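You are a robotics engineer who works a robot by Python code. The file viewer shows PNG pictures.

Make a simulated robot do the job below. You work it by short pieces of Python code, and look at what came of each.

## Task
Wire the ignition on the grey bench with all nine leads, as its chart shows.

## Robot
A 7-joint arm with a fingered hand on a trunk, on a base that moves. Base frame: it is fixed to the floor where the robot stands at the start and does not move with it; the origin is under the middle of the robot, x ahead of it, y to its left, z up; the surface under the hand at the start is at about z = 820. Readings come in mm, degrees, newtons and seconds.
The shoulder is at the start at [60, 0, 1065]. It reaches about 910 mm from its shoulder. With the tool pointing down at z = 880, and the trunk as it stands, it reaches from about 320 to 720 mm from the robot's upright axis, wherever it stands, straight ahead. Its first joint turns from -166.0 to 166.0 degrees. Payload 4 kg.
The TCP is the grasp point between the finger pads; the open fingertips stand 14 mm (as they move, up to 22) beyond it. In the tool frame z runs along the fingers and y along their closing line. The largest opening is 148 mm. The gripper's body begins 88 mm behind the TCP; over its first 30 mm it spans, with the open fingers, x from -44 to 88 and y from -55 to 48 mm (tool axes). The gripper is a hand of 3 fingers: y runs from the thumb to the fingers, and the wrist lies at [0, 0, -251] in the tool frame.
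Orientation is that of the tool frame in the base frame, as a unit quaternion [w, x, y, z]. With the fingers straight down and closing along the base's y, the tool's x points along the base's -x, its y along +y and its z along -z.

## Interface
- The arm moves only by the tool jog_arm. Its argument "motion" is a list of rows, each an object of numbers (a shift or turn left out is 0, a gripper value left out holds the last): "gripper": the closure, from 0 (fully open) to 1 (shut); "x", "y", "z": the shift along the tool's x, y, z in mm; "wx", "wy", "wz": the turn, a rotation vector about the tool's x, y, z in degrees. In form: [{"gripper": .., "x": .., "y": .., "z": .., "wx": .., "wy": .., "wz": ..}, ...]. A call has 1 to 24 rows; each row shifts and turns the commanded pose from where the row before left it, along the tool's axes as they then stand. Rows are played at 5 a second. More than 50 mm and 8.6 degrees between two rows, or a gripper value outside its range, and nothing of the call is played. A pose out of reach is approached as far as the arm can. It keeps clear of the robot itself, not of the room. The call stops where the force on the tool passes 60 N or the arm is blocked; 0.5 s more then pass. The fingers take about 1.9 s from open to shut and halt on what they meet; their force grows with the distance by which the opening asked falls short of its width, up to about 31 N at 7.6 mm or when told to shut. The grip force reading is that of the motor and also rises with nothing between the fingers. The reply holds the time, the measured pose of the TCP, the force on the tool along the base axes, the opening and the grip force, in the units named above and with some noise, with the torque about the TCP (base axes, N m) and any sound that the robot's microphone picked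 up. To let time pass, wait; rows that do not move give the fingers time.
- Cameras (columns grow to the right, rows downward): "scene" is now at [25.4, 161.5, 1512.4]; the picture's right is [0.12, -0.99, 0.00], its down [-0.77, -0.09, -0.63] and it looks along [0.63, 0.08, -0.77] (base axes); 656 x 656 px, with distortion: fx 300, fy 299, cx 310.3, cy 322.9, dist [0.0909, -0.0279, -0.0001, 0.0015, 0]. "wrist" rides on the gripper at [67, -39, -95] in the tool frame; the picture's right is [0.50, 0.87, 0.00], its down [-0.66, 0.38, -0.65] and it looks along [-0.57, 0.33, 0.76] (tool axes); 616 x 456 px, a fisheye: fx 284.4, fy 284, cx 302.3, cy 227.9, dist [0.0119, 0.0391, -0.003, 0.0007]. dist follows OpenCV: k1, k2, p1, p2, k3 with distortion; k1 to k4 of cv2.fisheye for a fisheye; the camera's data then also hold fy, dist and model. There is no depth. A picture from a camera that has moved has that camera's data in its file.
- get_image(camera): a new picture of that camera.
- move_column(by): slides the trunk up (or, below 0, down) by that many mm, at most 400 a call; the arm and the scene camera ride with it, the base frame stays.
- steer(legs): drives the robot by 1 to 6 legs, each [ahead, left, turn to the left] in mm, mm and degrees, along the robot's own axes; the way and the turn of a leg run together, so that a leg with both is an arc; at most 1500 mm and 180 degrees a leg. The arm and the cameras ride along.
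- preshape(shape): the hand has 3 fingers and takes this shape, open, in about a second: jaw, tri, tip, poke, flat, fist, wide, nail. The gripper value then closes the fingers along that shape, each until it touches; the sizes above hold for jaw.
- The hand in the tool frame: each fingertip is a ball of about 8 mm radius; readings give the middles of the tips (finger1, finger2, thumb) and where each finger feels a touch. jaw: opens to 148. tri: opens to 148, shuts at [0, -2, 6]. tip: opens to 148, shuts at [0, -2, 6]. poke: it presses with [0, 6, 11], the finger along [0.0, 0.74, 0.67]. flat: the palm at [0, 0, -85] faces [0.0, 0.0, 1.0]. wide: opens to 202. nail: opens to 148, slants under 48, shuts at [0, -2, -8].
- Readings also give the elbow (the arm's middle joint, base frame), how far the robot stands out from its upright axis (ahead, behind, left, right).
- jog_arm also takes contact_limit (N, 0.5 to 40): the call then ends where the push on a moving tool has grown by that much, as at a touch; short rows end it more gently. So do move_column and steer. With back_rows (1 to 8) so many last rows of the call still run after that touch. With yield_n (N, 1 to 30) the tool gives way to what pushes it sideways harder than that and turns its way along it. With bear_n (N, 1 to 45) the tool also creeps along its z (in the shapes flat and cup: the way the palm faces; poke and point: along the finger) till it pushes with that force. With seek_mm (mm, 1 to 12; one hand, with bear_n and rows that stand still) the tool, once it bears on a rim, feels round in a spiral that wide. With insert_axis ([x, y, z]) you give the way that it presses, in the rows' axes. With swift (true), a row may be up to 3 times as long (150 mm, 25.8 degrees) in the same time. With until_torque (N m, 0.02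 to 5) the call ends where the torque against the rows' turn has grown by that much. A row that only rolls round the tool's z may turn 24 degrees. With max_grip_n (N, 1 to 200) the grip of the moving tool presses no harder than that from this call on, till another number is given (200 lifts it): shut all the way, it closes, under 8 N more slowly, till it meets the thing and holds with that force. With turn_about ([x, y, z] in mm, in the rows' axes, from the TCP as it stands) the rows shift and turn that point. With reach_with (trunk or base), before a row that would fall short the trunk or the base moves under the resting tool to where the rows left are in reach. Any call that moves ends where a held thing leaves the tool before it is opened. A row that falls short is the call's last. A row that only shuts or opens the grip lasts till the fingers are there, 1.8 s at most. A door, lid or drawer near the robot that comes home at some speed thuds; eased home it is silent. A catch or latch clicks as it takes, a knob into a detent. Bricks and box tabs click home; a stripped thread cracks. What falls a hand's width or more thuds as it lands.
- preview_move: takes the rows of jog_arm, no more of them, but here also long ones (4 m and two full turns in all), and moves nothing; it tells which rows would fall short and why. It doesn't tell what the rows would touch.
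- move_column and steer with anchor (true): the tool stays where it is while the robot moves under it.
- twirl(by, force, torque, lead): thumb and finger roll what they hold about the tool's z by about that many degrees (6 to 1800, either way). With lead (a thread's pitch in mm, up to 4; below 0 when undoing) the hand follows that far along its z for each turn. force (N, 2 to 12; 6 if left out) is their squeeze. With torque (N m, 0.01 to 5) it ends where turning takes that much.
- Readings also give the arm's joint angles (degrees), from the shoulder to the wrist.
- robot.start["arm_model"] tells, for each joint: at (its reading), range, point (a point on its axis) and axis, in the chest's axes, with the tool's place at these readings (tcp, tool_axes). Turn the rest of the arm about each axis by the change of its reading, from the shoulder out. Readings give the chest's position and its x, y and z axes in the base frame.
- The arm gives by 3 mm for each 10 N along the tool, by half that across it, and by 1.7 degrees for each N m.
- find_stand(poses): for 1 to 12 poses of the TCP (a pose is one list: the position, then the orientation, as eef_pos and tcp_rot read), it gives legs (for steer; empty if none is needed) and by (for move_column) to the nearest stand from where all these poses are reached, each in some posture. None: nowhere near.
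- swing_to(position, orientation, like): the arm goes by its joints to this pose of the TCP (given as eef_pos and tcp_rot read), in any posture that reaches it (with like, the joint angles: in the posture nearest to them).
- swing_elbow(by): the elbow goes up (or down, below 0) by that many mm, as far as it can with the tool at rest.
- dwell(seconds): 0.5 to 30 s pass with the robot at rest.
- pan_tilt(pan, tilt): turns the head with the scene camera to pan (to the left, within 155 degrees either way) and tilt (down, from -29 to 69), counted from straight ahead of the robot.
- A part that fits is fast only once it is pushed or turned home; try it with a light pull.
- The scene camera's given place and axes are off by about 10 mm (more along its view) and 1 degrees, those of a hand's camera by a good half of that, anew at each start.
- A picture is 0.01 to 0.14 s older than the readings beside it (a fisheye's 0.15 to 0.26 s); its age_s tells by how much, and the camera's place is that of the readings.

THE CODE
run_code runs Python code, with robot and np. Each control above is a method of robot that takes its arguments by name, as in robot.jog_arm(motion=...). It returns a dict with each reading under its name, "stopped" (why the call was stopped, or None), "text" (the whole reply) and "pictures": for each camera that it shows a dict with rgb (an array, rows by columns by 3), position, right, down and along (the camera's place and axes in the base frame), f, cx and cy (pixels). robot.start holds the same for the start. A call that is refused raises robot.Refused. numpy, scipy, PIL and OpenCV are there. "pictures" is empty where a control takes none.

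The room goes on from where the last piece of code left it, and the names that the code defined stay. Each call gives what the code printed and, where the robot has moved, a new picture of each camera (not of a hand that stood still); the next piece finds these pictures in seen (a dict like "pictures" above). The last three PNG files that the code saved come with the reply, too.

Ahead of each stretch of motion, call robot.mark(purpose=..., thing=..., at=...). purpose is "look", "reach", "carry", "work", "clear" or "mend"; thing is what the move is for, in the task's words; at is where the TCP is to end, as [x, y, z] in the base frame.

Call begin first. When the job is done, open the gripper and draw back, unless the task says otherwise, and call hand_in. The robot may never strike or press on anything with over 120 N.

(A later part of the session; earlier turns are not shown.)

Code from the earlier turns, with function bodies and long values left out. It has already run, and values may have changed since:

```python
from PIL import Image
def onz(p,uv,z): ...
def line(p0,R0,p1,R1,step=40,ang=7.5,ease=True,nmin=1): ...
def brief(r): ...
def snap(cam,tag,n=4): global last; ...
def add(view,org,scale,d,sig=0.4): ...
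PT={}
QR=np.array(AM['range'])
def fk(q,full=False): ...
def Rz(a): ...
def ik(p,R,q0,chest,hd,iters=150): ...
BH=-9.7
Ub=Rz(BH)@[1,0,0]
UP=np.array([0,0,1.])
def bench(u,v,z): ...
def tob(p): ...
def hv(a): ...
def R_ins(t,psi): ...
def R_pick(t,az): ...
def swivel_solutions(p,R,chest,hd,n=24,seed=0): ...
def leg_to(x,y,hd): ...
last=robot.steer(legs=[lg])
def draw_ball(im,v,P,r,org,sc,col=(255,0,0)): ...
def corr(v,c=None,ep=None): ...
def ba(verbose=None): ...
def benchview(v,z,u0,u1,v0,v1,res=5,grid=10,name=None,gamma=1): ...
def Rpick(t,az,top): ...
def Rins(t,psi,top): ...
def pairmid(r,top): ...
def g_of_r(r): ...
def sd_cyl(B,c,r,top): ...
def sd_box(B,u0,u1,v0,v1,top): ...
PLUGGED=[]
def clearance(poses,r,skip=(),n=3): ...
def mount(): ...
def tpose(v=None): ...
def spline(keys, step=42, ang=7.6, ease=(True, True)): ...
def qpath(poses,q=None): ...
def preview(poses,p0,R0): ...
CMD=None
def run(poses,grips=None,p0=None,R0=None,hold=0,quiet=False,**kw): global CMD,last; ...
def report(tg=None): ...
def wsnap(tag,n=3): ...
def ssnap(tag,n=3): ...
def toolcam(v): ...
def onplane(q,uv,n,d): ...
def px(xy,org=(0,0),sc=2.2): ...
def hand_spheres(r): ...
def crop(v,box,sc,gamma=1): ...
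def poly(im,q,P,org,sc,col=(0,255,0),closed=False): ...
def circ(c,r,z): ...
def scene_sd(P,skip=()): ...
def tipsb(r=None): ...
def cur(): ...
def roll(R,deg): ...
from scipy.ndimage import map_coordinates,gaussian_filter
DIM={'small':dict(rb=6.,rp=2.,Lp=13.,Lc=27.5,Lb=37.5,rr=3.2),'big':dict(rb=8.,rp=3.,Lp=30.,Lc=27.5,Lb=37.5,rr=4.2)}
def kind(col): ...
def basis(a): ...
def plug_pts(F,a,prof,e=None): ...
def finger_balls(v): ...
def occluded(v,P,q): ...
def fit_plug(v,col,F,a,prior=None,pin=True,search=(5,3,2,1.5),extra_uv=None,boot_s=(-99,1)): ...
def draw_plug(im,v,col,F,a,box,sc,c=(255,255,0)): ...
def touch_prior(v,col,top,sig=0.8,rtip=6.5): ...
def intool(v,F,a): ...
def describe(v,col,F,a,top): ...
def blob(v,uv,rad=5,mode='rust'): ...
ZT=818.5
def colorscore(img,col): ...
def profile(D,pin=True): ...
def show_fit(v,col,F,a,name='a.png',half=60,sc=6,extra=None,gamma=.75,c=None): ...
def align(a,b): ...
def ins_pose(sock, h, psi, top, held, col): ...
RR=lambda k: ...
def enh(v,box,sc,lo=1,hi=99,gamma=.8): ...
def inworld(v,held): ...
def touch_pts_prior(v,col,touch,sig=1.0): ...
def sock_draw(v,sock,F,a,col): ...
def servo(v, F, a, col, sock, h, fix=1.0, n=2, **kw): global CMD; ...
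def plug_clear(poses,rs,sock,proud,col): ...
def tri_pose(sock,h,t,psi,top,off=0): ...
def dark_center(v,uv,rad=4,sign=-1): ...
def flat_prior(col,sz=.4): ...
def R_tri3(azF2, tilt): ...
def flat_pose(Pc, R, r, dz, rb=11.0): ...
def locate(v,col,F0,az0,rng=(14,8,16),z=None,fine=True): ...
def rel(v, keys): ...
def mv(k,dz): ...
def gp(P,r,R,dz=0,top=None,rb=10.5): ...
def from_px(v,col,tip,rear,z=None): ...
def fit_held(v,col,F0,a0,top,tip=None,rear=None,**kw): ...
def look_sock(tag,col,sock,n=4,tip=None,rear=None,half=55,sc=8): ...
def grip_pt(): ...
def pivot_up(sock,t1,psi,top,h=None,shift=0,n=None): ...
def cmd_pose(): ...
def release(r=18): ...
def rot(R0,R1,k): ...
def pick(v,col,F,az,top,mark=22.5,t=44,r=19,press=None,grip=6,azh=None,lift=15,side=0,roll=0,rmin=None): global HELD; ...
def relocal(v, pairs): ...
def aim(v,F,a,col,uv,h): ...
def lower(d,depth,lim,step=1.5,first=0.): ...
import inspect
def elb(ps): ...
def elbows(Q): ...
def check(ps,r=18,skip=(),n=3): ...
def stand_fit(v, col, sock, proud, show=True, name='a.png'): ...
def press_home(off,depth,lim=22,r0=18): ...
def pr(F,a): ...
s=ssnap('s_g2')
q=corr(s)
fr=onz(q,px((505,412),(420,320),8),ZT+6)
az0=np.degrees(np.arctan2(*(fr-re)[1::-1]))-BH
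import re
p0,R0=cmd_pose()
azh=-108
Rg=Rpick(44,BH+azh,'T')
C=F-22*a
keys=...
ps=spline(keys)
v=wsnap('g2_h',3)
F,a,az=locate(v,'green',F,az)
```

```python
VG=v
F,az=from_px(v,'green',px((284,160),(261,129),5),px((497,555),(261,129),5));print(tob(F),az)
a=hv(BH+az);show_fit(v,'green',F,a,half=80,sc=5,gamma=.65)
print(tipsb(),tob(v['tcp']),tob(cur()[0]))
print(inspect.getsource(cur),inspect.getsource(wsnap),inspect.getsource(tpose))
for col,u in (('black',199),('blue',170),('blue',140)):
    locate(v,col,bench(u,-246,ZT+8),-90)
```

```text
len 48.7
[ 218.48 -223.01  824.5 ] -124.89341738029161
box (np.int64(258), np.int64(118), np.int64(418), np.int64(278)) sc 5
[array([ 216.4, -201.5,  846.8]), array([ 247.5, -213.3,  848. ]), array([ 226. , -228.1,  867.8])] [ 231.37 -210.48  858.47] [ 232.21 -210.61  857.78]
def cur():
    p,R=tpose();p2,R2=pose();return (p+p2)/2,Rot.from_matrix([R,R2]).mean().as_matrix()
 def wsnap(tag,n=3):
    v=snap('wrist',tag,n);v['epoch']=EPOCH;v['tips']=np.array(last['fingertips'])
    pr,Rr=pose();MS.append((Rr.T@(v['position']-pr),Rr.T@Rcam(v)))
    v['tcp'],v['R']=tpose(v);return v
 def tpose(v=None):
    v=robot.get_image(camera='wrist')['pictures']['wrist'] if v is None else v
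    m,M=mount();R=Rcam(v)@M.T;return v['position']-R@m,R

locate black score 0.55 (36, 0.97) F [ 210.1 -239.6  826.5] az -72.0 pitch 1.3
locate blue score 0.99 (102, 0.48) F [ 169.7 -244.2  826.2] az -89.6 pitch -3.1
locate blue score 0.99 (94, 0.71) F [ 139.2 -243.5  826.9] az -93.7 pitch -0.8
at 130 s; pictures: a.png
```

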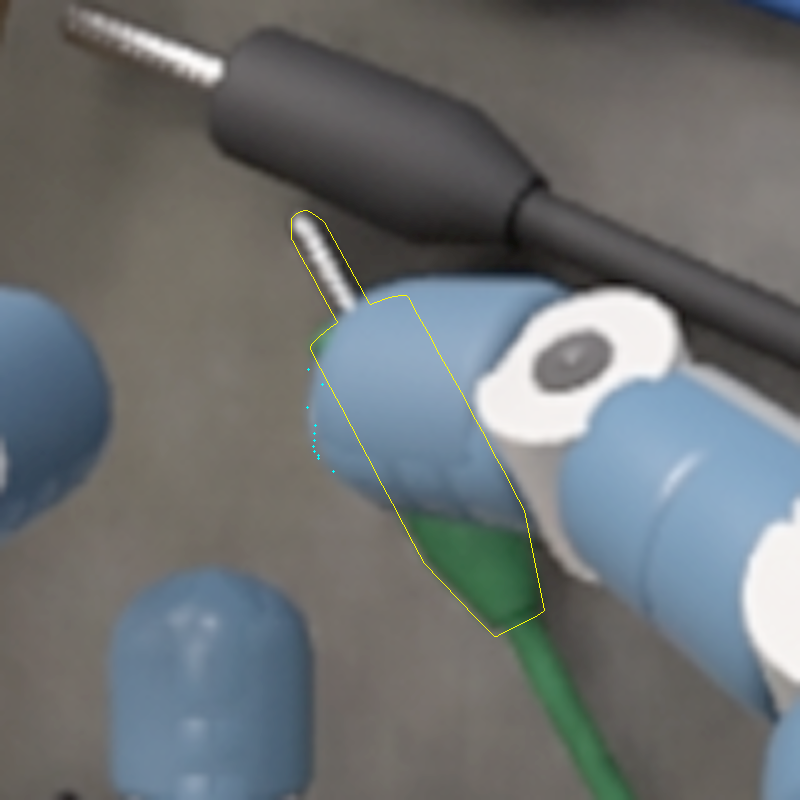

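```python
F=F+0.7*a
robot.mark(purpose='reach',thing='green lead, other plug',at=list(gp(F-21.5*a,19,Rg,0,'T')))
print(clearance([(gp(F-21.5*a,19,Rpick(44,BH-112,'T'),-5,'T'),Rpick(44,BH-112,'T'))],14))
w=pick(v,'green',F,az,'T',mark=21.5,azh=-112)
```

```text
[('table', (-0.8, 0, 8)), ('coilb', (8.5, 0, 25)), ('twcoil', (33.1, 0, 25))]
touch True [-0.2, 0.0, 3.9] [[13.0, 10.8, 15.0], [-12.2, 10.9, 14.9], None] [array([ 216.8, -202.5,  828.9]), array([ 247.3, -213.3,  828.8]), array([ 224.6, -226.6,  847.4])]
shut [0.0, 0.8, 3.1] 6.1 [[7.8, 5.5, 5.4], [-7.1, 8.5, 6.0], None] [array([ 220.9, -203.1,  828.3]), array([ 241. , -211.8,  828.6]), array([ 228.5, -217.6,  839. ])]
t 134.3 stop None p [587.  -33.7 847. ] F [-0.4, -0.8, 0.3] M [0.04, 0.0, 0.03] w 18.6 ff 5.7 tips [[11.6, 4.6, 2.6], [-11.6, 6.2, 3.7], [-0.9, -10.5, 2.3]] q [2, 47, -6, 98, -46, 59, -42] {'touch': [[5.8, 5.5, 6.5], [-6.7, 6.7, 5.2], None]}
   err [-0.7  1.7 -1.5] [ 0.14 -0.08 -0.01]
(40, 0.85) F_tool [-4.2 -3.7 28.8] t 68.5 skew 8.9 marks [29.5, 25.5, 22.4] dist [11.5, 11.5, 16.0]
box (np.int64(228), np.int64(134), np.int64(368), np.int64(274)) sc 5
at 135 s; pictures: scene, wrist, a.png
```

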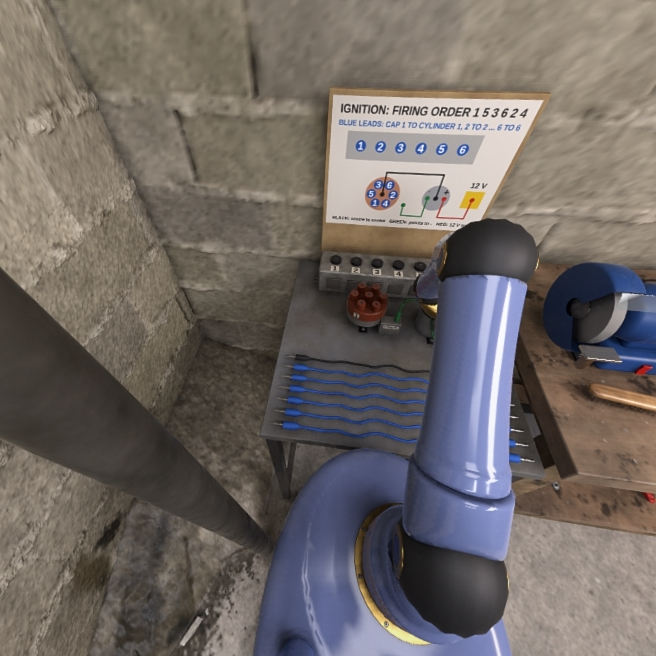

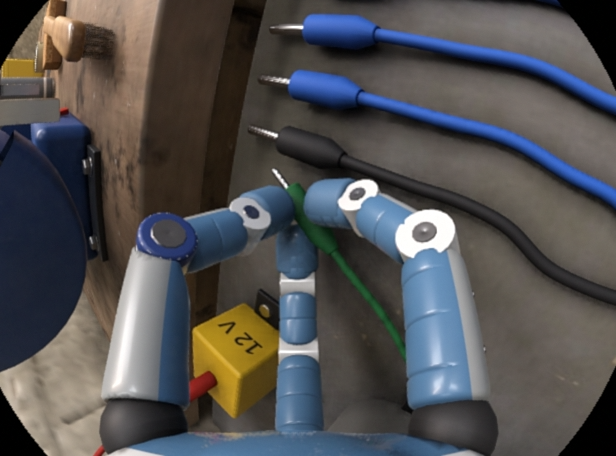

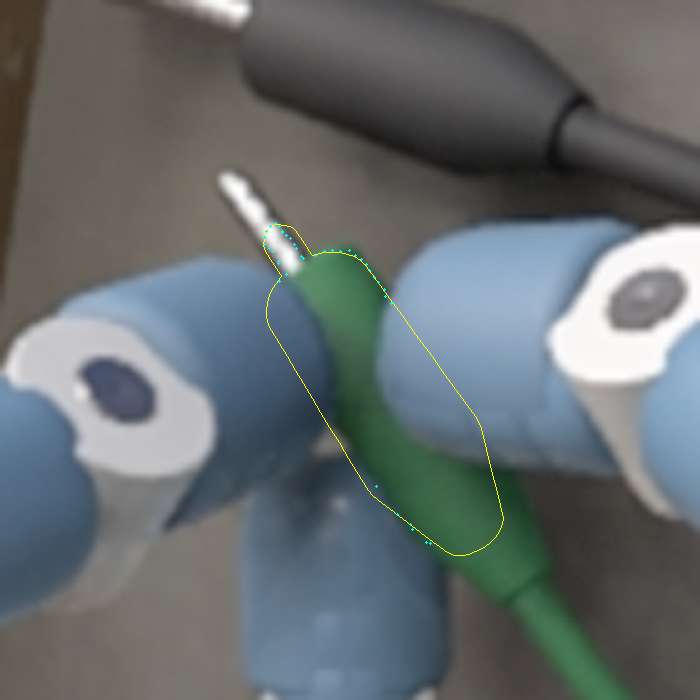

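```python
p_,R_=w['tcp'],w['R']
g=np.mean(w['tips'][:2],0);F0=p_+R_@g+20*a-UP*2
F,a=fit_held(w,'green',F0,a,'T',tip=px((226,176),(228,134),5),rear=px((523,584),(228,134),5));HELD=intool(w,F,a);show_fit(w,'green',F,a,half=70,sc=5,gamma=.65)
print(HELD)
sock=PT['minus']
for psi in (180,195,210,225):
    p1,R1=ins_pose(sock,5,psi,'T',HELD,'green');print(psi,tob(p1).round(0))
    check([(p1,R1),(p1-[0,0,14],R1)],13)
    print('  tri',clearance([tri_pose(sock,16,88,psi,'T')],12),clearance([tri_pose(sock,24,88,psi,'T')],18))
```

```text
(44, 0.72) F_tool [ 1.8 -8.4 20.4] t 45.6 skew -4.7 marks [20.9, 23.1, 11.6] dist [12.0, 11.6, 14.3]
box (np.int64(230), np.int64(136), np.int64(370), np.int64(276)) sc 5
(array([ 1.8 , -8.36, 20.39]), array([ 0.08, -0.7 ,  0.71]))
180 [347. -86. 944.]
n 2 q end [ 30.  24.  19. 124.   2. -11. -20.   0.] qmin [ 30.  22.  19. 124.   2. -11. -20.] qmax [ 31.  24.  20. 124.   2.  -9. -19.   0.] pole min 387.0 end 394.0 elbow [ 349.  156. 1358.]
[('twcoil', (-1.2, 1, 16)), ('coilb', (4.5, 1, 0)), ('plplus', (24.6, 1, 18))]
  tri [('twcoil', (-3.9, 0, 17)), ('coilb', (7.9, 0, 0)), ('plplus', (19.2, 0, 19))] [('twcoil', (-2.7, 0, 16)), ('coilb', (15.7, 0, 0)), ('plplus', (20.3, 0, 18))]
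195 [347. -89. 944.]
n 2 q end [ 61.  35.  50. 121.  19.  -4. -62.   0.] qmin [ 61.  32.  50. 121.  19.  -4. -62.] qmax [ 61.  35.  50. 121.  20.  -2. -62.   0.] pole min 472.0 end 481.0 elbow [ 307.   64. 1328.]
[('twcoil', (-0.4, 1, 16)), ('coilb', (4.5, 1, 0)), ('plplus', (21.0, 1, 18))]
  tri [('twcoil', (0.2, 0, 17)), ('coilb', (7.9, 0, 0)), ('plplus', (25.7, 0, 18))] [('twcoil', (1.9, 0, 16)), ('coilb', (15.7, 0, 0)), ('plplus', (26.4, 0, 18))]
210 [348. -91. 944.]
n 2 q end [ 66.  40.  51. 114.  28.  11. -88.   0.] qmin [ 66.  38.  51. 114.  28.  11. -88.] qmax [ 66.  40.  52. 114.  28.  13. -87.   0.] pole min 500.0 end 509.0 elbow [ 298.   36. 1308.]
[('twcoil', (1.4, 1, 17)), ('coilb', (4.5, 1, 0)), ('plplus', (19.4, 1, 18))]
  tri [('twcoil', (4.6, 0, 17)), ('coilb', (7.9, 0, 0)), ('plplus', (31.7, 0, 18))] [('twcoil', (6.6, 0, 16)), ('coilb', (15.7, 0, 0)), ('plplus', (33.0, 0, 17))]
225 [349. -92. 944.]
n 2 q end [ 62.  43.  46. 105.  27.  28. -99.   0.] qmin [ 62.  41.  46. 104.  27.  28. -99.] qmax [ 62.  43.  46. 105.  27.  29. -98.   0.] pole min 511.0 end 518.0 elbow [ 312.   27. 1295.]
[('twcoil', (-0.2, 1, 1)), ('coilb', (4.5, 1, 0)), ('plplus', (20.3, 1, 18))]
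  tri [('twcoil', (0.4, 0, 1)), ('coilb', (7.9, 0, 0)), ('plplus', (26.2, 0, 2))] [('twcoil', (1.9, 0, 0)), ('coilb', (15.7, 0, 0)), ('plplus', (26.7, 0, 2))]
at 135 s; pictures: a.png
```

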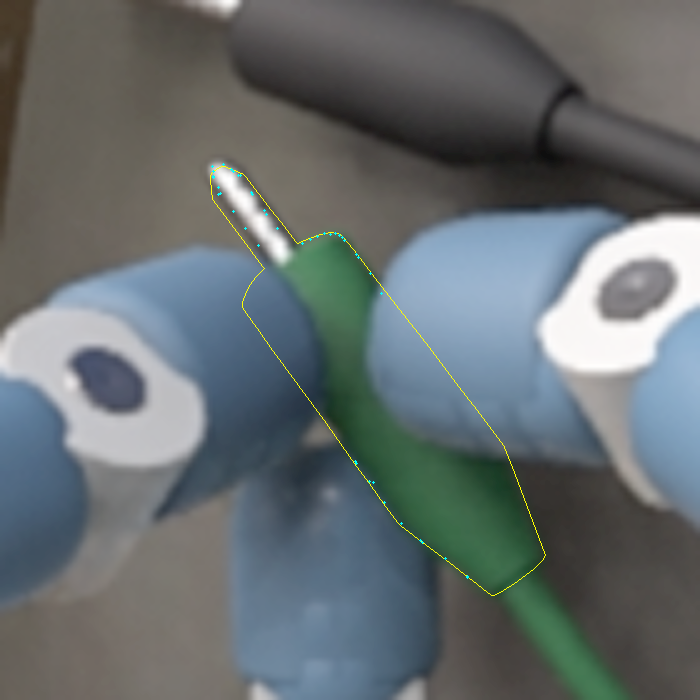

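```python
psi=212;top='T';col='green'
p0,R0=CMD
p1,R1=ins_pose(sock,8,psi,top,HELD,col)
keys=[(p0,R0),(bench(245,-185,900),rot(R0,R1,.25)),(bench(295,-125,955),rot(R0,R1,.7)),(p1+[0,0,14]-6*Ub,R1),(p1,R1)]
ps=spline(keys,step=30,ang=7);check(ps,13)
def tip_clear(ps,held,col,skip=()):
    Ft,at=held;D=DIM[kind(col)];P=np.array([p+R@(Ft+D['Lp']*at) for p,R in ps]);d=scene_sd(P,skip);return sorted([(round(float(x.min()),1),k,int(x.argmin())) for k,x in d.items()])[:3]
print(tip_clear(ps,HELD,col))
robot.mark(purpose='carry',thing='green lead to the coil minus',at=list(p1))
run(ps,None,p0,R0,hold=1)
v=look_sock('g_minus',col,sock)
```

```text
n 15 q end [ 62.  35.  45. 113.  41.  17. -99.   0.] qmin [  4.  23.  -5.  98. -44.  17. -99.] qmax [ 63.  44.  46. 113.  41.  58. -43.   0.] pole min 390.0 end 486.0 elbow [ 304.   59. 1326.]
[('twcoil', (5.1, 14, 0)), ('coilb', (19.1, 0, 23)), ('table', (21.7, 0, 8))]
[(8.3, 'coilb', 14), (18.0, 'twcoil', 14), (27.8, 'table', 0)]
t 138.3 stop None p [724.5  61.8 944.4] F [1.1, -0.5, -0.7] M [0.02, -0.04, -0.01] w 16.3 ff 6.0 tips [[10.9, 3.9, 5.0], [-10.6, 4.9, 4.3], [-0.9, -10.5, 2.3]] q [62, 36, 46, 113, 40, 17, -98] {'touch': [[6.2, 4.7, 6.0], [-6.1, 7.0, 4.2], None]}
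   err [ 1.  -0.5 -2.5] [ 0.05 -0.17  0.04]
box (np.int64(222), np.int64(121), np.int64(332), np.int64(231)) sc 8
at 138 s; pictures: scene, wrist, a.png
```

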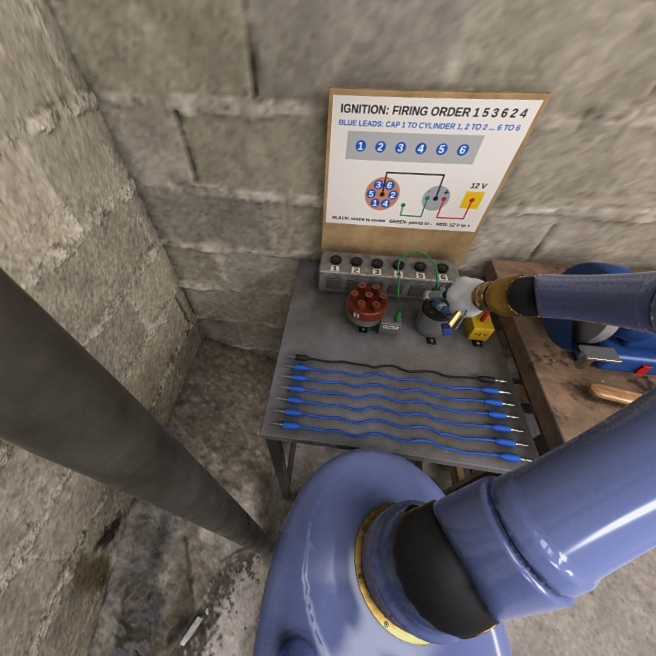

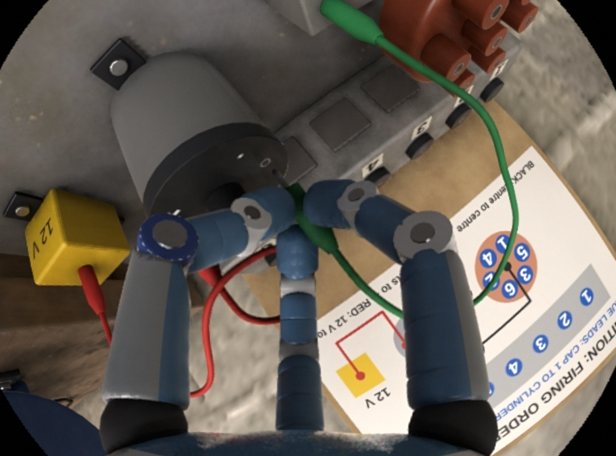

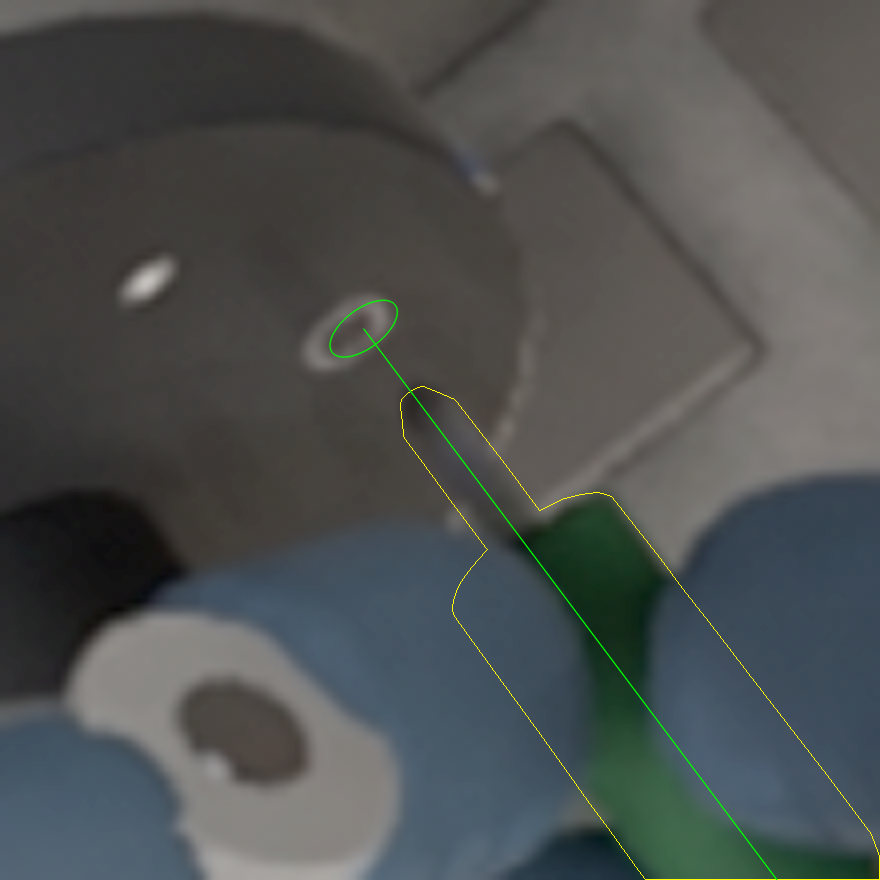

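```python
F,a=fit_held(v,col,*inworld(v,HELD),top,tip=px((412,392),(222,121),8),search=(2,1.5));HELD=intool(v,F,a)
uv=px((350,332),(222,121),8);tip=F+14*a;print('tip-sock',(tip-sock).round(1),a.round(2))
h=tip[2]-sock[2];d=aim(v,F,a,col,uv,h);print(h,d)
robot.mark(purpose='work',thing='green lead into the coil minus',at=list(v['tcp']+d-[0,0,h+7]))
lower(d,h+8,3.5,first=max(0,h-4))
v=look_sock('g_minus2',col,sock)
```

```text
(33, 0.47) F_tool [ 2.4 -8.2 19.2] t 41.2 skew -6.8 marks [17.4, 21.1, 9.8] dist [11.0, 10.8, 14.4]
tip-sock [-0.9  0.   6.5] [-0.08  0.01 -1.  ]
6.480623714085482 [ 0.12 -0.65  0.  ]
t 140.8 stop stopped in row 9: the force on the tool changed by as much as was asked; the commanded pose now lies on the row's line, as far along as the tool got p [723.5  62.2 933.2] F [0.1, 0.8, 0.4] M [0.0, 0.04, -0.01] w 12.1 ff 6.1 tips [[10.9, 3.9, 5.0], [-11.1, 4.3, 4.3], [0.6, -8.0, 2.2]] q [63, 38, 47, 113, 40, 15, -100] {'touch': [[5.3, 4.6, 5.7], [-5.6, 5.3, 5.2], [1.0, -3.5, 9.0]], 'stopped in row 9': "the force on the tool changed by as much as was asked; the commanded pose now lies on the row's line, as far along as the tool got"}
   err [-1.   0.5  2.7] [-0.05  0.19 -0.02]
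moved [ -0.6  -0.3 -11.7]
box (np.int64(229), np.int64(129), np.int64(339), np.int64(239)) sc 8
at 141 s; pictures: scene, wrist, a.png
```

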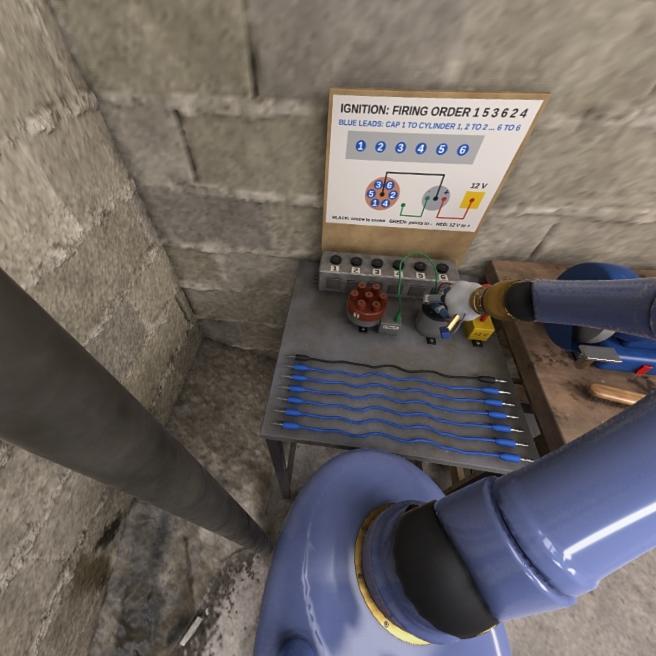

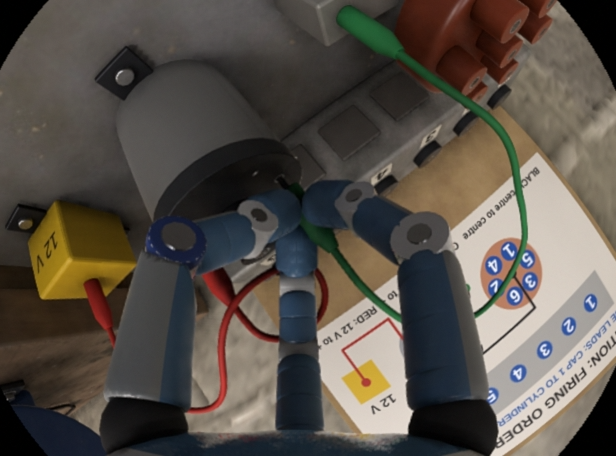

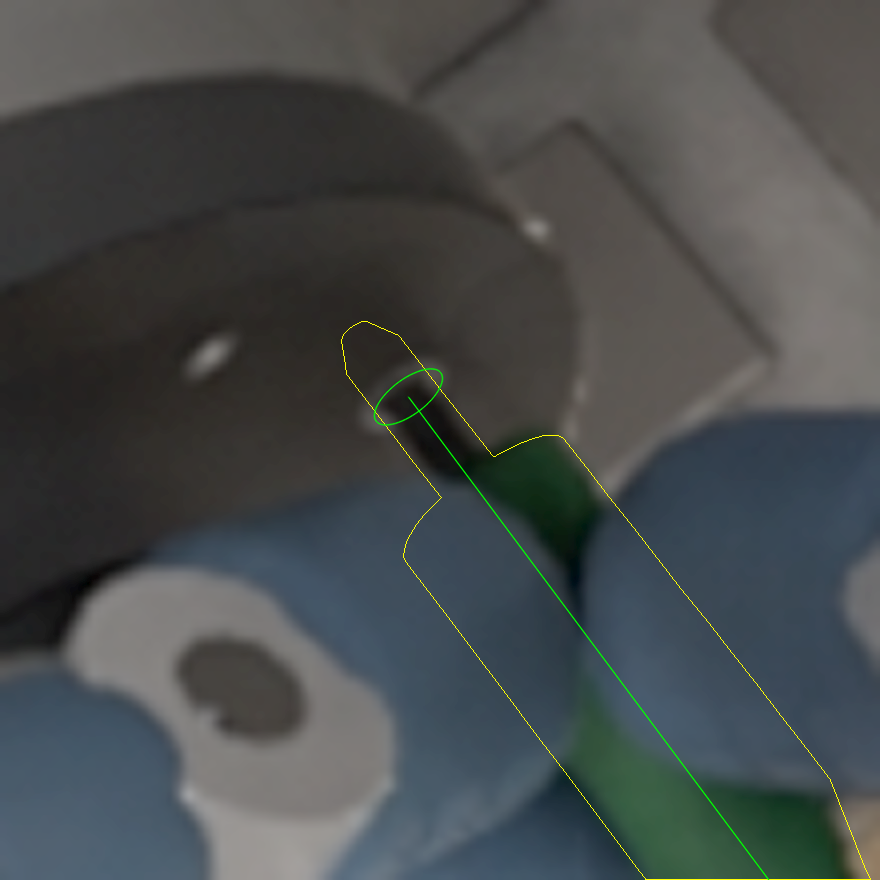

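```python
def upright(sock,col,h,psi,top,r,t=89,go=True,lim=8,dxy=np.zeros(3)):
    p0,R0=cmd_pose();p1,R1=tri_pose(sock+dxy,h,t,psi,top)
    ps=line(p0,R0,p1,R1,step=4,ang=7.5,ease=True);check(ps,r);print(plug_clear(ps,[r]*len(ps),sock+dxy,h-18,col))
    if go:
        robot.mark(purpose='work',thing=col+' lead: press the plug home',at=list(p1))
        release(r);run(ps,None,p0,R0,contact_limit=lim)
        return wsnap('up',3)
upright(sock,col,8+18,210,top,17.5,go=False)
v=upright(sock,col,8+18,210,top,17.5)
F,a,off=stand_fit(v,col,sock,7)
```

```text
n 7 q end [  9.  40.  -2.  77.   2.  63. -42.   0.] qmin [  9.  30.  -2.  77.   2.  19. -94.] qmax [ 56.  40.  39. 111.  38.  63. -42.   0.] pole min 401.0 end 402.0 elbow [ 442.  173. 1299.]
[('twcoil', (3.1, 0, 16)), ('coilb', (6.2, 0, 0)), ('plplus', (21.5, 0, 18))]
[1.0, 1.2, 1.7, 2.1, 2.7, 3.2, 3.5]
n 7 q end [  9.  40.  -2.  77.   2.  63. -42.   0.] qmin [  9.  30.  -2.  77.   2.  19. -94.] qmax [ 56.  40.  39. 111.  38.  63. -42.   0.] pole min 401.0 end 402.0 elbow [ 442.  173. 1299.]
[('twcoil', (3.1, 0, 16)), ('coilb', (6.2, 0, 0)), ('plplus', (21.5, 0, 18))]
[1.0, 1.2, 1.7, 2.1, 2.7, 3.2, 3.5]
t 143.8 stop None p [732.7  64.9 937.6] F [-0.7, 0.7, 0.1] M [-0.01, -0.01, -0.02] w 18.2 ff 0.1 tips [[15.3, 8.3, 6.6], [-16.4, 7.8, 6.6], [0.1, -17.4, 5.7]] q [10, 40, 0, 76, 1, 63, -41] {}
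   err [ 1.6 -0.6  1.3] [-0.08  0.03 -0.01]
(57, 0.35) F-sock [-0.2 -1.2 10.7] a [-0.01 -0.04 -1.  ] grip at 16.6 offset [-1.6  0.1  0. ] tool [ 0.6 -1.4 -0. ]
box (np.int64(229), np.int64(137), np.int64(369), np.int64(277)) sc 5
at 144 s; pictures: scene, wrist, a.png
```

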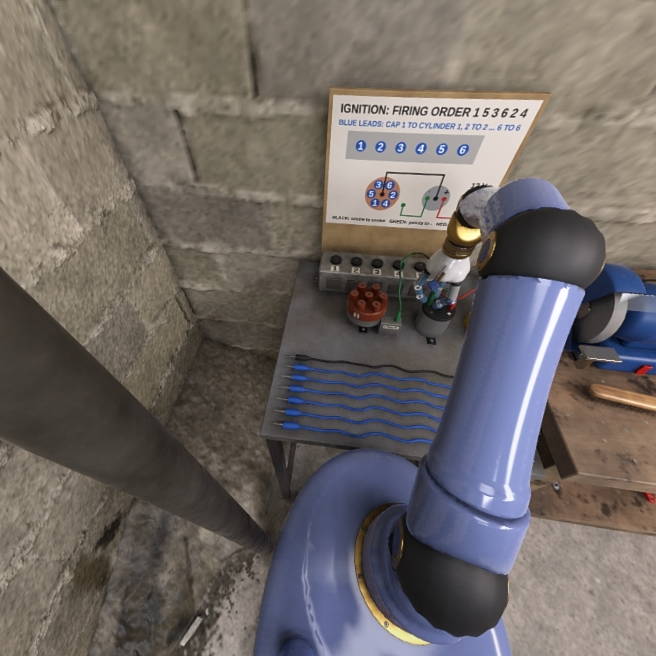

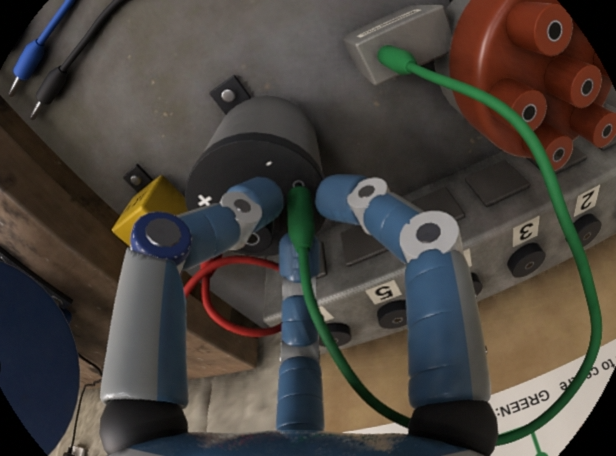

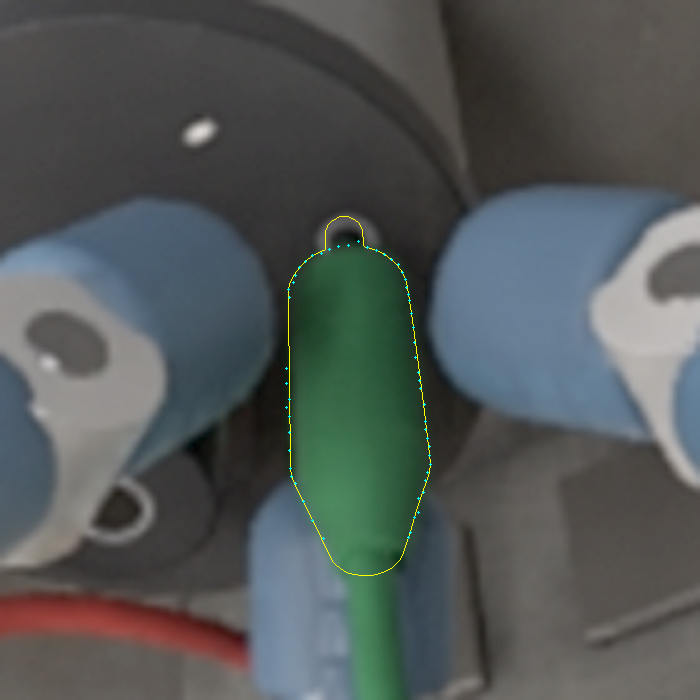

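```python
def shut(off,r0=18,grip=200):
    p0,R0=cmd_pose();p1=p0+off
    run([(p1,R0),(p1,R0)],[g_of_r(r0-3.5),1],p0,R0,max_grip_n=grip,quiet=True);T=np.array(last['fingertips']);rr=np.hypot(T[:,0],T[:,1])
    print('shut',last['force'],last['finger_force'],last['touch'],'r',rr.round(1),'z',T[:,2]);return rr
def press(depth,lim=20,step=2):
    p1,R0=cmd_pose();pa=cur()[0];n=int(np.ceil(depth/step))
    run([(p1-[0,0,step*(i+1)],R0) for i in range(n)],None,p1,R0,contact_limit=lim);print('HEARD',last.get('heard'),'moved',(cur()[0]-pa).round(1))
rr=shut(0.6*off,17.5)
if np.ptp(rr)<4.5: press(20)
v=wsnap('g_in',3);Image.fromarray(crop(v,(230,140,370,280),5,.65)).save('a.png')
```

```text
shut [-0.6, 0.2, 0.2] 31.1 [[4.1, 2.2, 3.2], [-6.3, 3.8, 3.6], [-0.4, -5.8, 4.1]] r [ 8.8 11.1 10.5] z [2.6 4.7 3.1]
t 147.8 stop None p [729.8  65.  924.9] F [-1.6, 2.0, 17.4] M [-0.03, 0.02, 0.01] w 14.9 ff 31.0 tips [[8.0, 3.6, 2.6], [-8.9, 6.5, 2.7], [-0.3, -10.5, 3.1]] q [10, 40, 0, 78, 1, 61, -41] {'touch': [[4.3, 1.7, 2.4], [-5.6, 2.3, 2.4], [-1.3, -6.7, 2.4]], 'heard': 'snap'}
   err [-0.8 -1.1  8.1] [-0.25 -0.4   0.12]
HEARD snap moved [ -1.   -0.3 -13. ]
at 148 s; pictures: scene, wrist, a.png
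```

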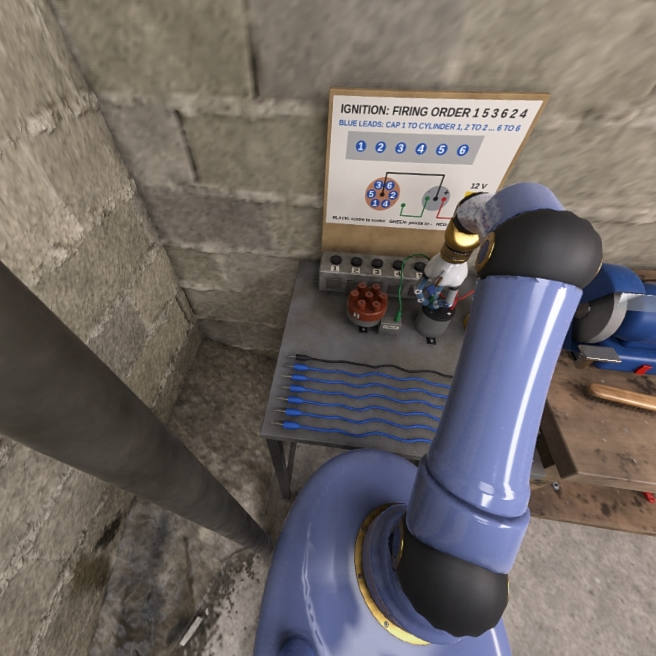

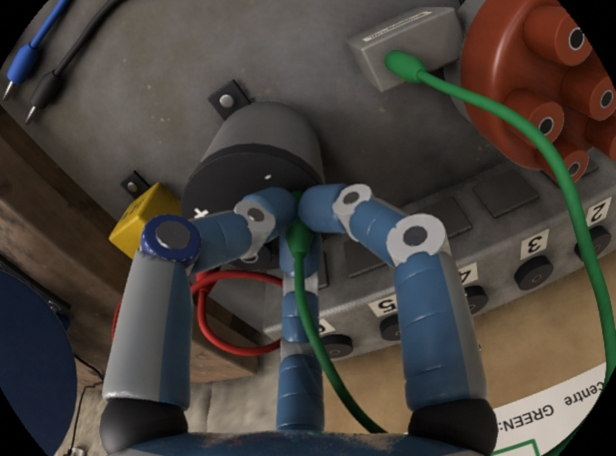

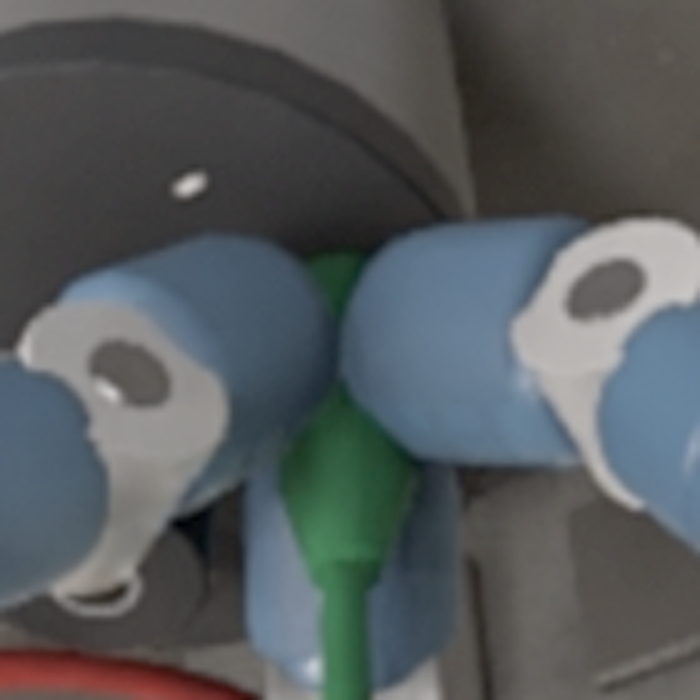

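```python
PLUGGED.append('minus')
print(QR)
F,az=from_px(VG,'black',px((66,16),(258,118),5),px((528,200),(258,118),5));print(tob(F),az)
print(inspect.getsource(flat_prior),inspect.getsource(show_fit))
def colorscore(img,col):
    f=gaussian_filter(img.astype(np.float32),(.4,.4,0));R,G,B=f[...,0],f[...,1],f[...,2];s_=(R+G+B+60)/260
    if col=='red': return (R-G)/s_
    if col=='green': return 1.5*(G-R)/s_
    if col=='blue': return (B-0.25*R-0.9*G)/s_*1.3
    return -(0.3*R+0.3*G+0.4*B)*1.5
F1_,a,info=fit_plug(VG,'black',F,hv(BH+az),flat_prior('black'),search=(3,2,1.5));print(tob(F1_),a,info)
show_fit(VG,'black',F1_,a,half=70,sc=6,gamma=.6)
Image.fromarray(benchview(VG,ZT+8,120,230,-295,-170,res=6,gamma=.7)).save('b.png')
```

```text
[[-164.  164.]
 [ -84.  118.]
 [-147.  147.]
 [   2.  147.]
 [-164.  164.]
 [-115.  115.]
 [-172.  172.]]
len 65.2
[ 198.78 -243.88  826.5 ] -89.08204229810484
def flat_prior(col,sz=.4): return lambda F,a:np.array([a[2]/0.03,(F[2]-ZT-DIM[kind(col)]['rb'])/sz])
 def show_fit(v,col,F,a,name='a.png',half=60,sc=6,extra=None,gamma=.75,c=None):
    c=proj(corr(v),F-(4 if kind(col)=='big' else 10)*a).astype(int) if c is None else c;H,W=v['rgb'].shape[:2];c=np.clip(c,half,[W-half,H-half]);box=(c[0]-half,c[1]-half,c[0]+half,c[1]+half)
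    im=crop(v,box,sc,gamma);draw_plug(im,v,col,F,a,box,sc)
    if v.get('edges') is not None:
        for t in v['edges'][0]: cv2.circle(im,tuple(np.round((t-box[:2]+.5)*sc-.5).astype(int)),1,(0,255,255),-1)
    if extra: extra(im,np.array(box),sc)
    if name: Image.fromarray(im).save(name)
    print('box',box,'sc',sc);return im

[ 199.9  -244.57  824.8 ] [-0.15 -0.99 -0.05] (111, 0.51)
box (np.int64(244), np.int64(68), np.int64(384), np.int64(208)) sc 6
at 148 s; pictures: a.png, b.png
```

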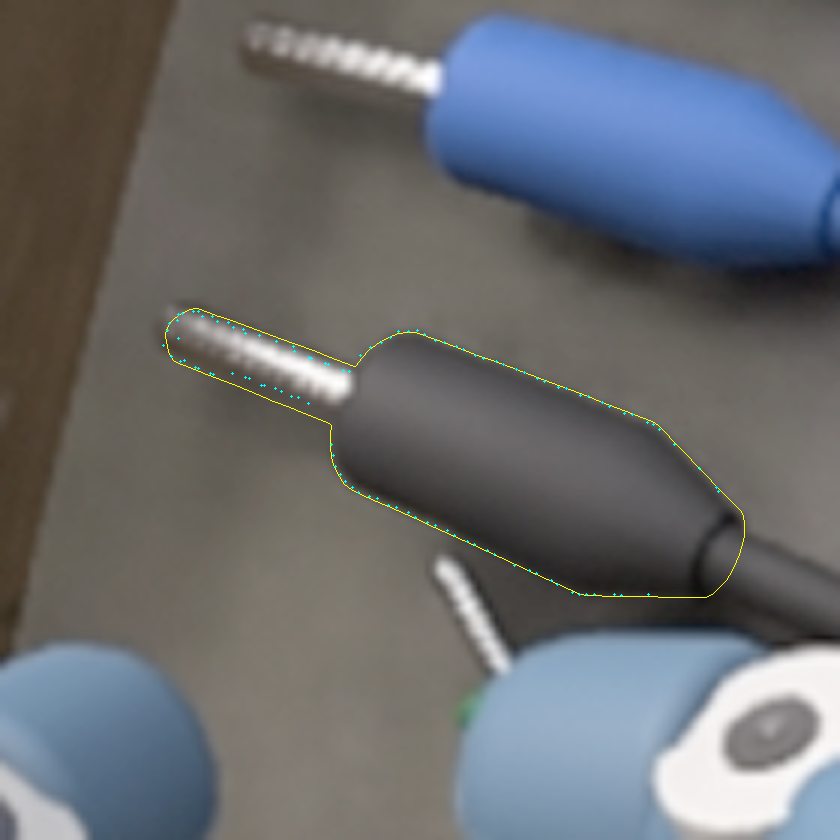

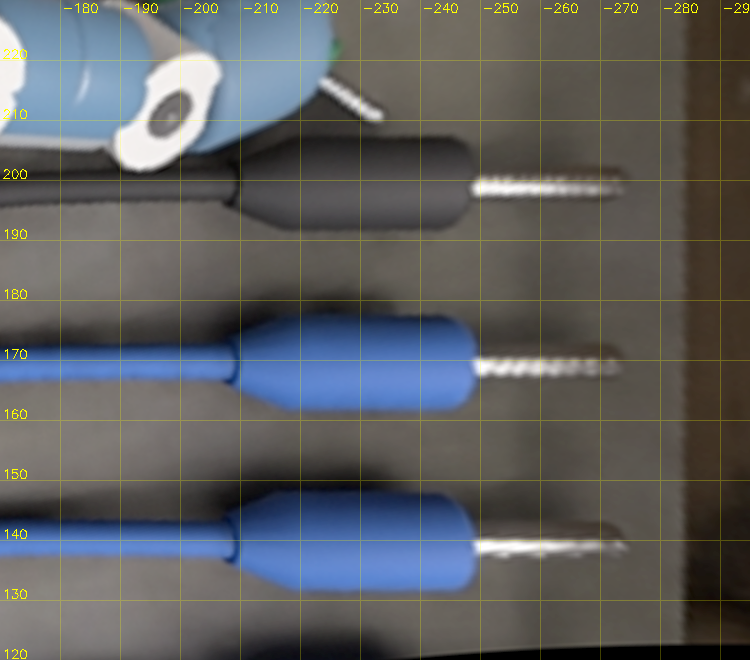

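```python
def letgo(r,up=None):
    # ease off the push and open
    p0,R0=cmd_pose();up=max(0,0.33*last['force'][2]) if up is None else up;p1=p0+[0,0,up]
    run([(p1,R0),(p1,R0)],[1,g_of_r(r)],p0,R0,quiet=True);return p1,R0
col='black';F=bench(199.6,-245,ZT+8);az=-90;a=hv(BH+az);azh=-97;r=20.5
Rg=Rpick(44,BH+azh,'T');C=F-21*a+2*Ub
robot.mark(purpose='clear',thing='green lead at the coil',at=list(cur()[0]+[0,0,55]))
p0,R0=letgo(18)
keys=[(p0,R0),(p0+[0,0,25],R0),(p0+[0,0,52]+8*hv(BH+210),R0),(bench(270,-150,965),rot(R0,Rg,.4)),(gp(C,r,Rg,50,'T'),Rg),(gp(C,r,Rg,16,'T'),Rg)]
ps=spline(keys);check(ps,19)
robot.mark(purpose='reach',thing='black lead, right plug',at=list(ps[-1][0]))
run(ps,[g_of_r(18)]*4+[g_of_r(r+1)]*(len(ps)-4),p0,R0,hold=1)
v=wsnap('k1_h',3);show_fit(v,col,F,a,half=90,sc=4,gamma=.6);print(tipsb())
```

```text
n 13 q end [ -3.  39. -15. 115. -58.  42. -42.   0.] qmin [ -3.  28. -15.  77. -58.  42. -56.] qmax [ 10.  39.  -0. 115.   1.  67. -41.   0.] pole min 357.0 end 365.0 elbow [ 448.  217. 1305.]
[('plminus', (4.4, 0, 16)), ('twcoil', (8.4, 0, 0)), ('table', (19.0, 12, 8))]
t 152.6 stop None p [554.7 -47.5 856.1] F [0.1, 0.9, 0.4] M [0.02, 0.02, 0.02] w 27.5 ff 0.0 tips [[18.9, 11.1, 5.8], [-17.6, 11.0, 5.2], [0.2, -20.6, 6.0]] q [-3, 39, -14, 115, -58, 43, -43] {}
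   err [-0.8 -0.2 -0.3] [ 0.19  0.17 -0.13]
box (np.int64(228), np.int64(108), np.int64(408), np.int64(288)) sc 4
[array([ 182.1, -221.3,  844.3]), array([ 218.4, -225.5,  844.7]), array([ 197.9, -246.4,  866.1])]
at 153 s; pictures: scene, wrist, a.png
```

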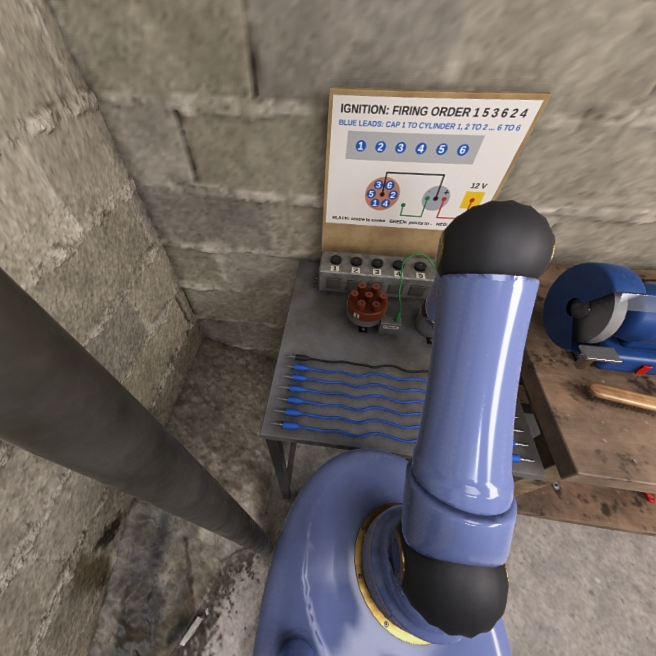

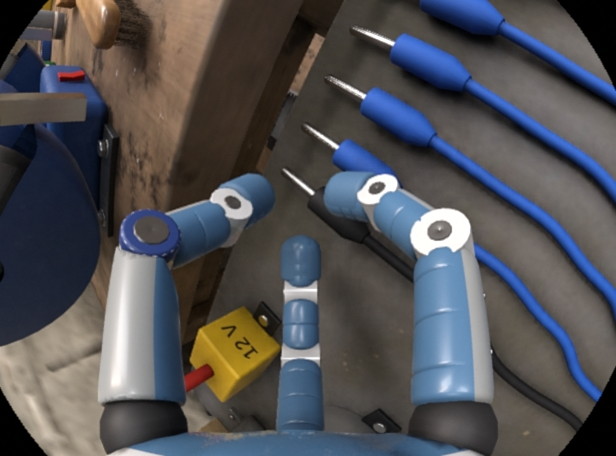

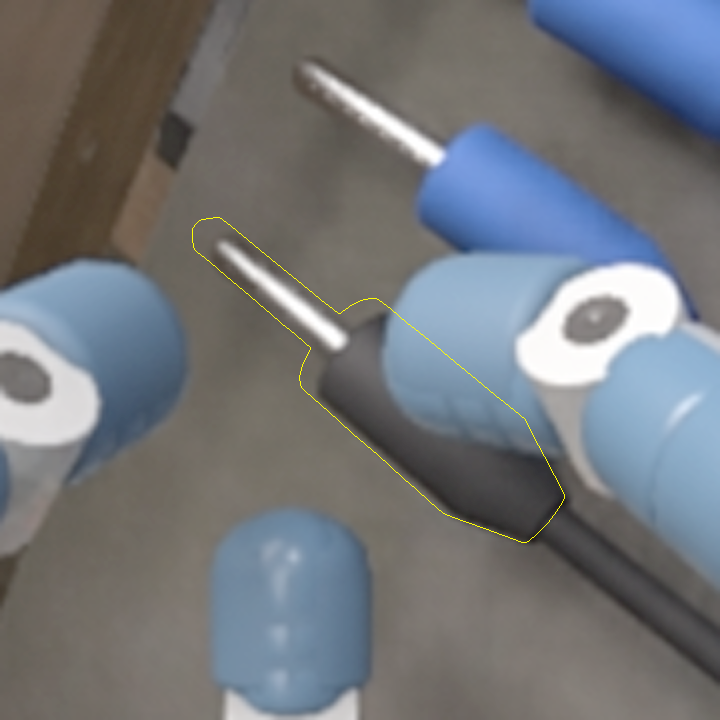

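```python
F,az=from_px(v,col,px((213,240),(228,108),4),px((552,520),(228,108),4));a=hv(BH+az);print(tob(F),az)
F,a,info=fit_plug(v,col,F,a,flat_prior(col),search=(2,1.5));az=np.degrees(np.arctan2(a[1],a[0]))-BH;print(tob(F),az,info)
show_fit(v,col,F,a,half=90,sc=4,gamma=.6,name='b.png')
def pick(v,col,F,az,top='T',mark=21,t=44,r=21,press=3.5,grip=8,azh=None,lift=18,side=0,rend=15.3,fit=True):
    global HELD
    a=hv(BH+az);Rg=Rpick(t,BH+(az if azh is None else azh),top)
    C=F-mark*a+side*np.cross(UP,a);p0,R0=v['tcp'],v['R'];h0=(p0+R0@pairmid(r,top))[2]-ZT-10.5
    robot.mark(purpose='reach',thing=col+' lead',at=list(gp(C,r,Rg,0,top)))
    run([(gp(C,r,Rg,max(6,h0-4),top),Rg),(gp(C,r,Rg,6,top),Rg)],None,p0,R0,quiet=True)
    p0,R0=CMD
    run([(p0-[0,0,1.5*(i+1)],R0) for i in range(8)],contact_limit=3.5,quiet=True);print('touch',last['stopped'] is not None,last['force'],last.get('touch'),tipsb())
    p0,R0=cur();rs=[r-(r-rend)/2,rend];sh=-side*np.cross(UP,a)
    run([(p0+(sh-[0,0,press])*(i+1)/len(rs),R0) for i in range(len(rs))],[g_of_r(x) for x in rs],p0,R0,hold=2,max_grip_n=grip,quiet=True);print('shut',last['force'],last['finger_force'],last.get('touch'),tipsb())
    g=np.mean([last['fingertips'][i] for i,k in enumerate(('F1','F2','T')) if k!=top],0)
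    p0,R0=CMD;at=R0.T@a;HELD=(g+R0.T@(-UP*2)+mark*at,at)
    if not lift: return wsnap('held',3)
    robot.mark(purpose='carry',thing=col+' lead',at=list(p0+[0,0,lift]))
    run([(p0+[0,0,lift*k],R0) for k in (.3,.65,1)])
    w=wsnap('held',3);show_fit(w,col,*inworld(w,HELD),half=80,sc=5,gamma=.6);return w
if abs(az+90)<5 and abs(tob(F)[0]-199.6)<4:
    w=pick(v,col,F,az,azh=-97,side=2,r=21.3)
```

```text
len 64.2
[ 199.46 -241.82  826.5 ] -89.2943245831517
[ 199.61 -241.44  826.25] -85.59545023714067 (76, 0.72)
box (np.int64(233), np.int64(111), np.int64(413), np.int64(291)) sc 4
touch True [2.4, 0.0, 4.2] [[24.3, 9.0, 11.1], None, None] [array([ 182.6, -217. ,  834. ]), array([ 217.6, -220. ,  833.6]), array([ 197.2, -241.1,  855. ])]
shut [-0.4, 0.5, 0.5] 7.5 [[7.1, 7.2, 7.5], [-7.5, 5.3, 8.1], None] [array([ 184.8, -219.6,  834.3]), array([ 207.9, -222.9,  834.3]), array([ 195. , -231.4,  846.1])]
t 157.5 stop None p [551.2 -41.3 858.9] F [-0.4, 0.4, 0.4] M [-0.01, 0.04, 0.02] w 13.7 ff 0.1 tips [[14.1, 8.4, 7.0], [-13.7, 9.5, 7.1], [-0.1, -14.9, 5.9]] q [-3, 38, -14, 116, -58, 43, -42] {}
   err [-1.7  0.5 -0.1] [ 0.07 -0.09 -0.02]
box (np.int64(207), np.int64(124), np.int64(367), np.int64(284)) sc 5
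at 157 s; pictures: scene, wrist, b.png, a.png
```

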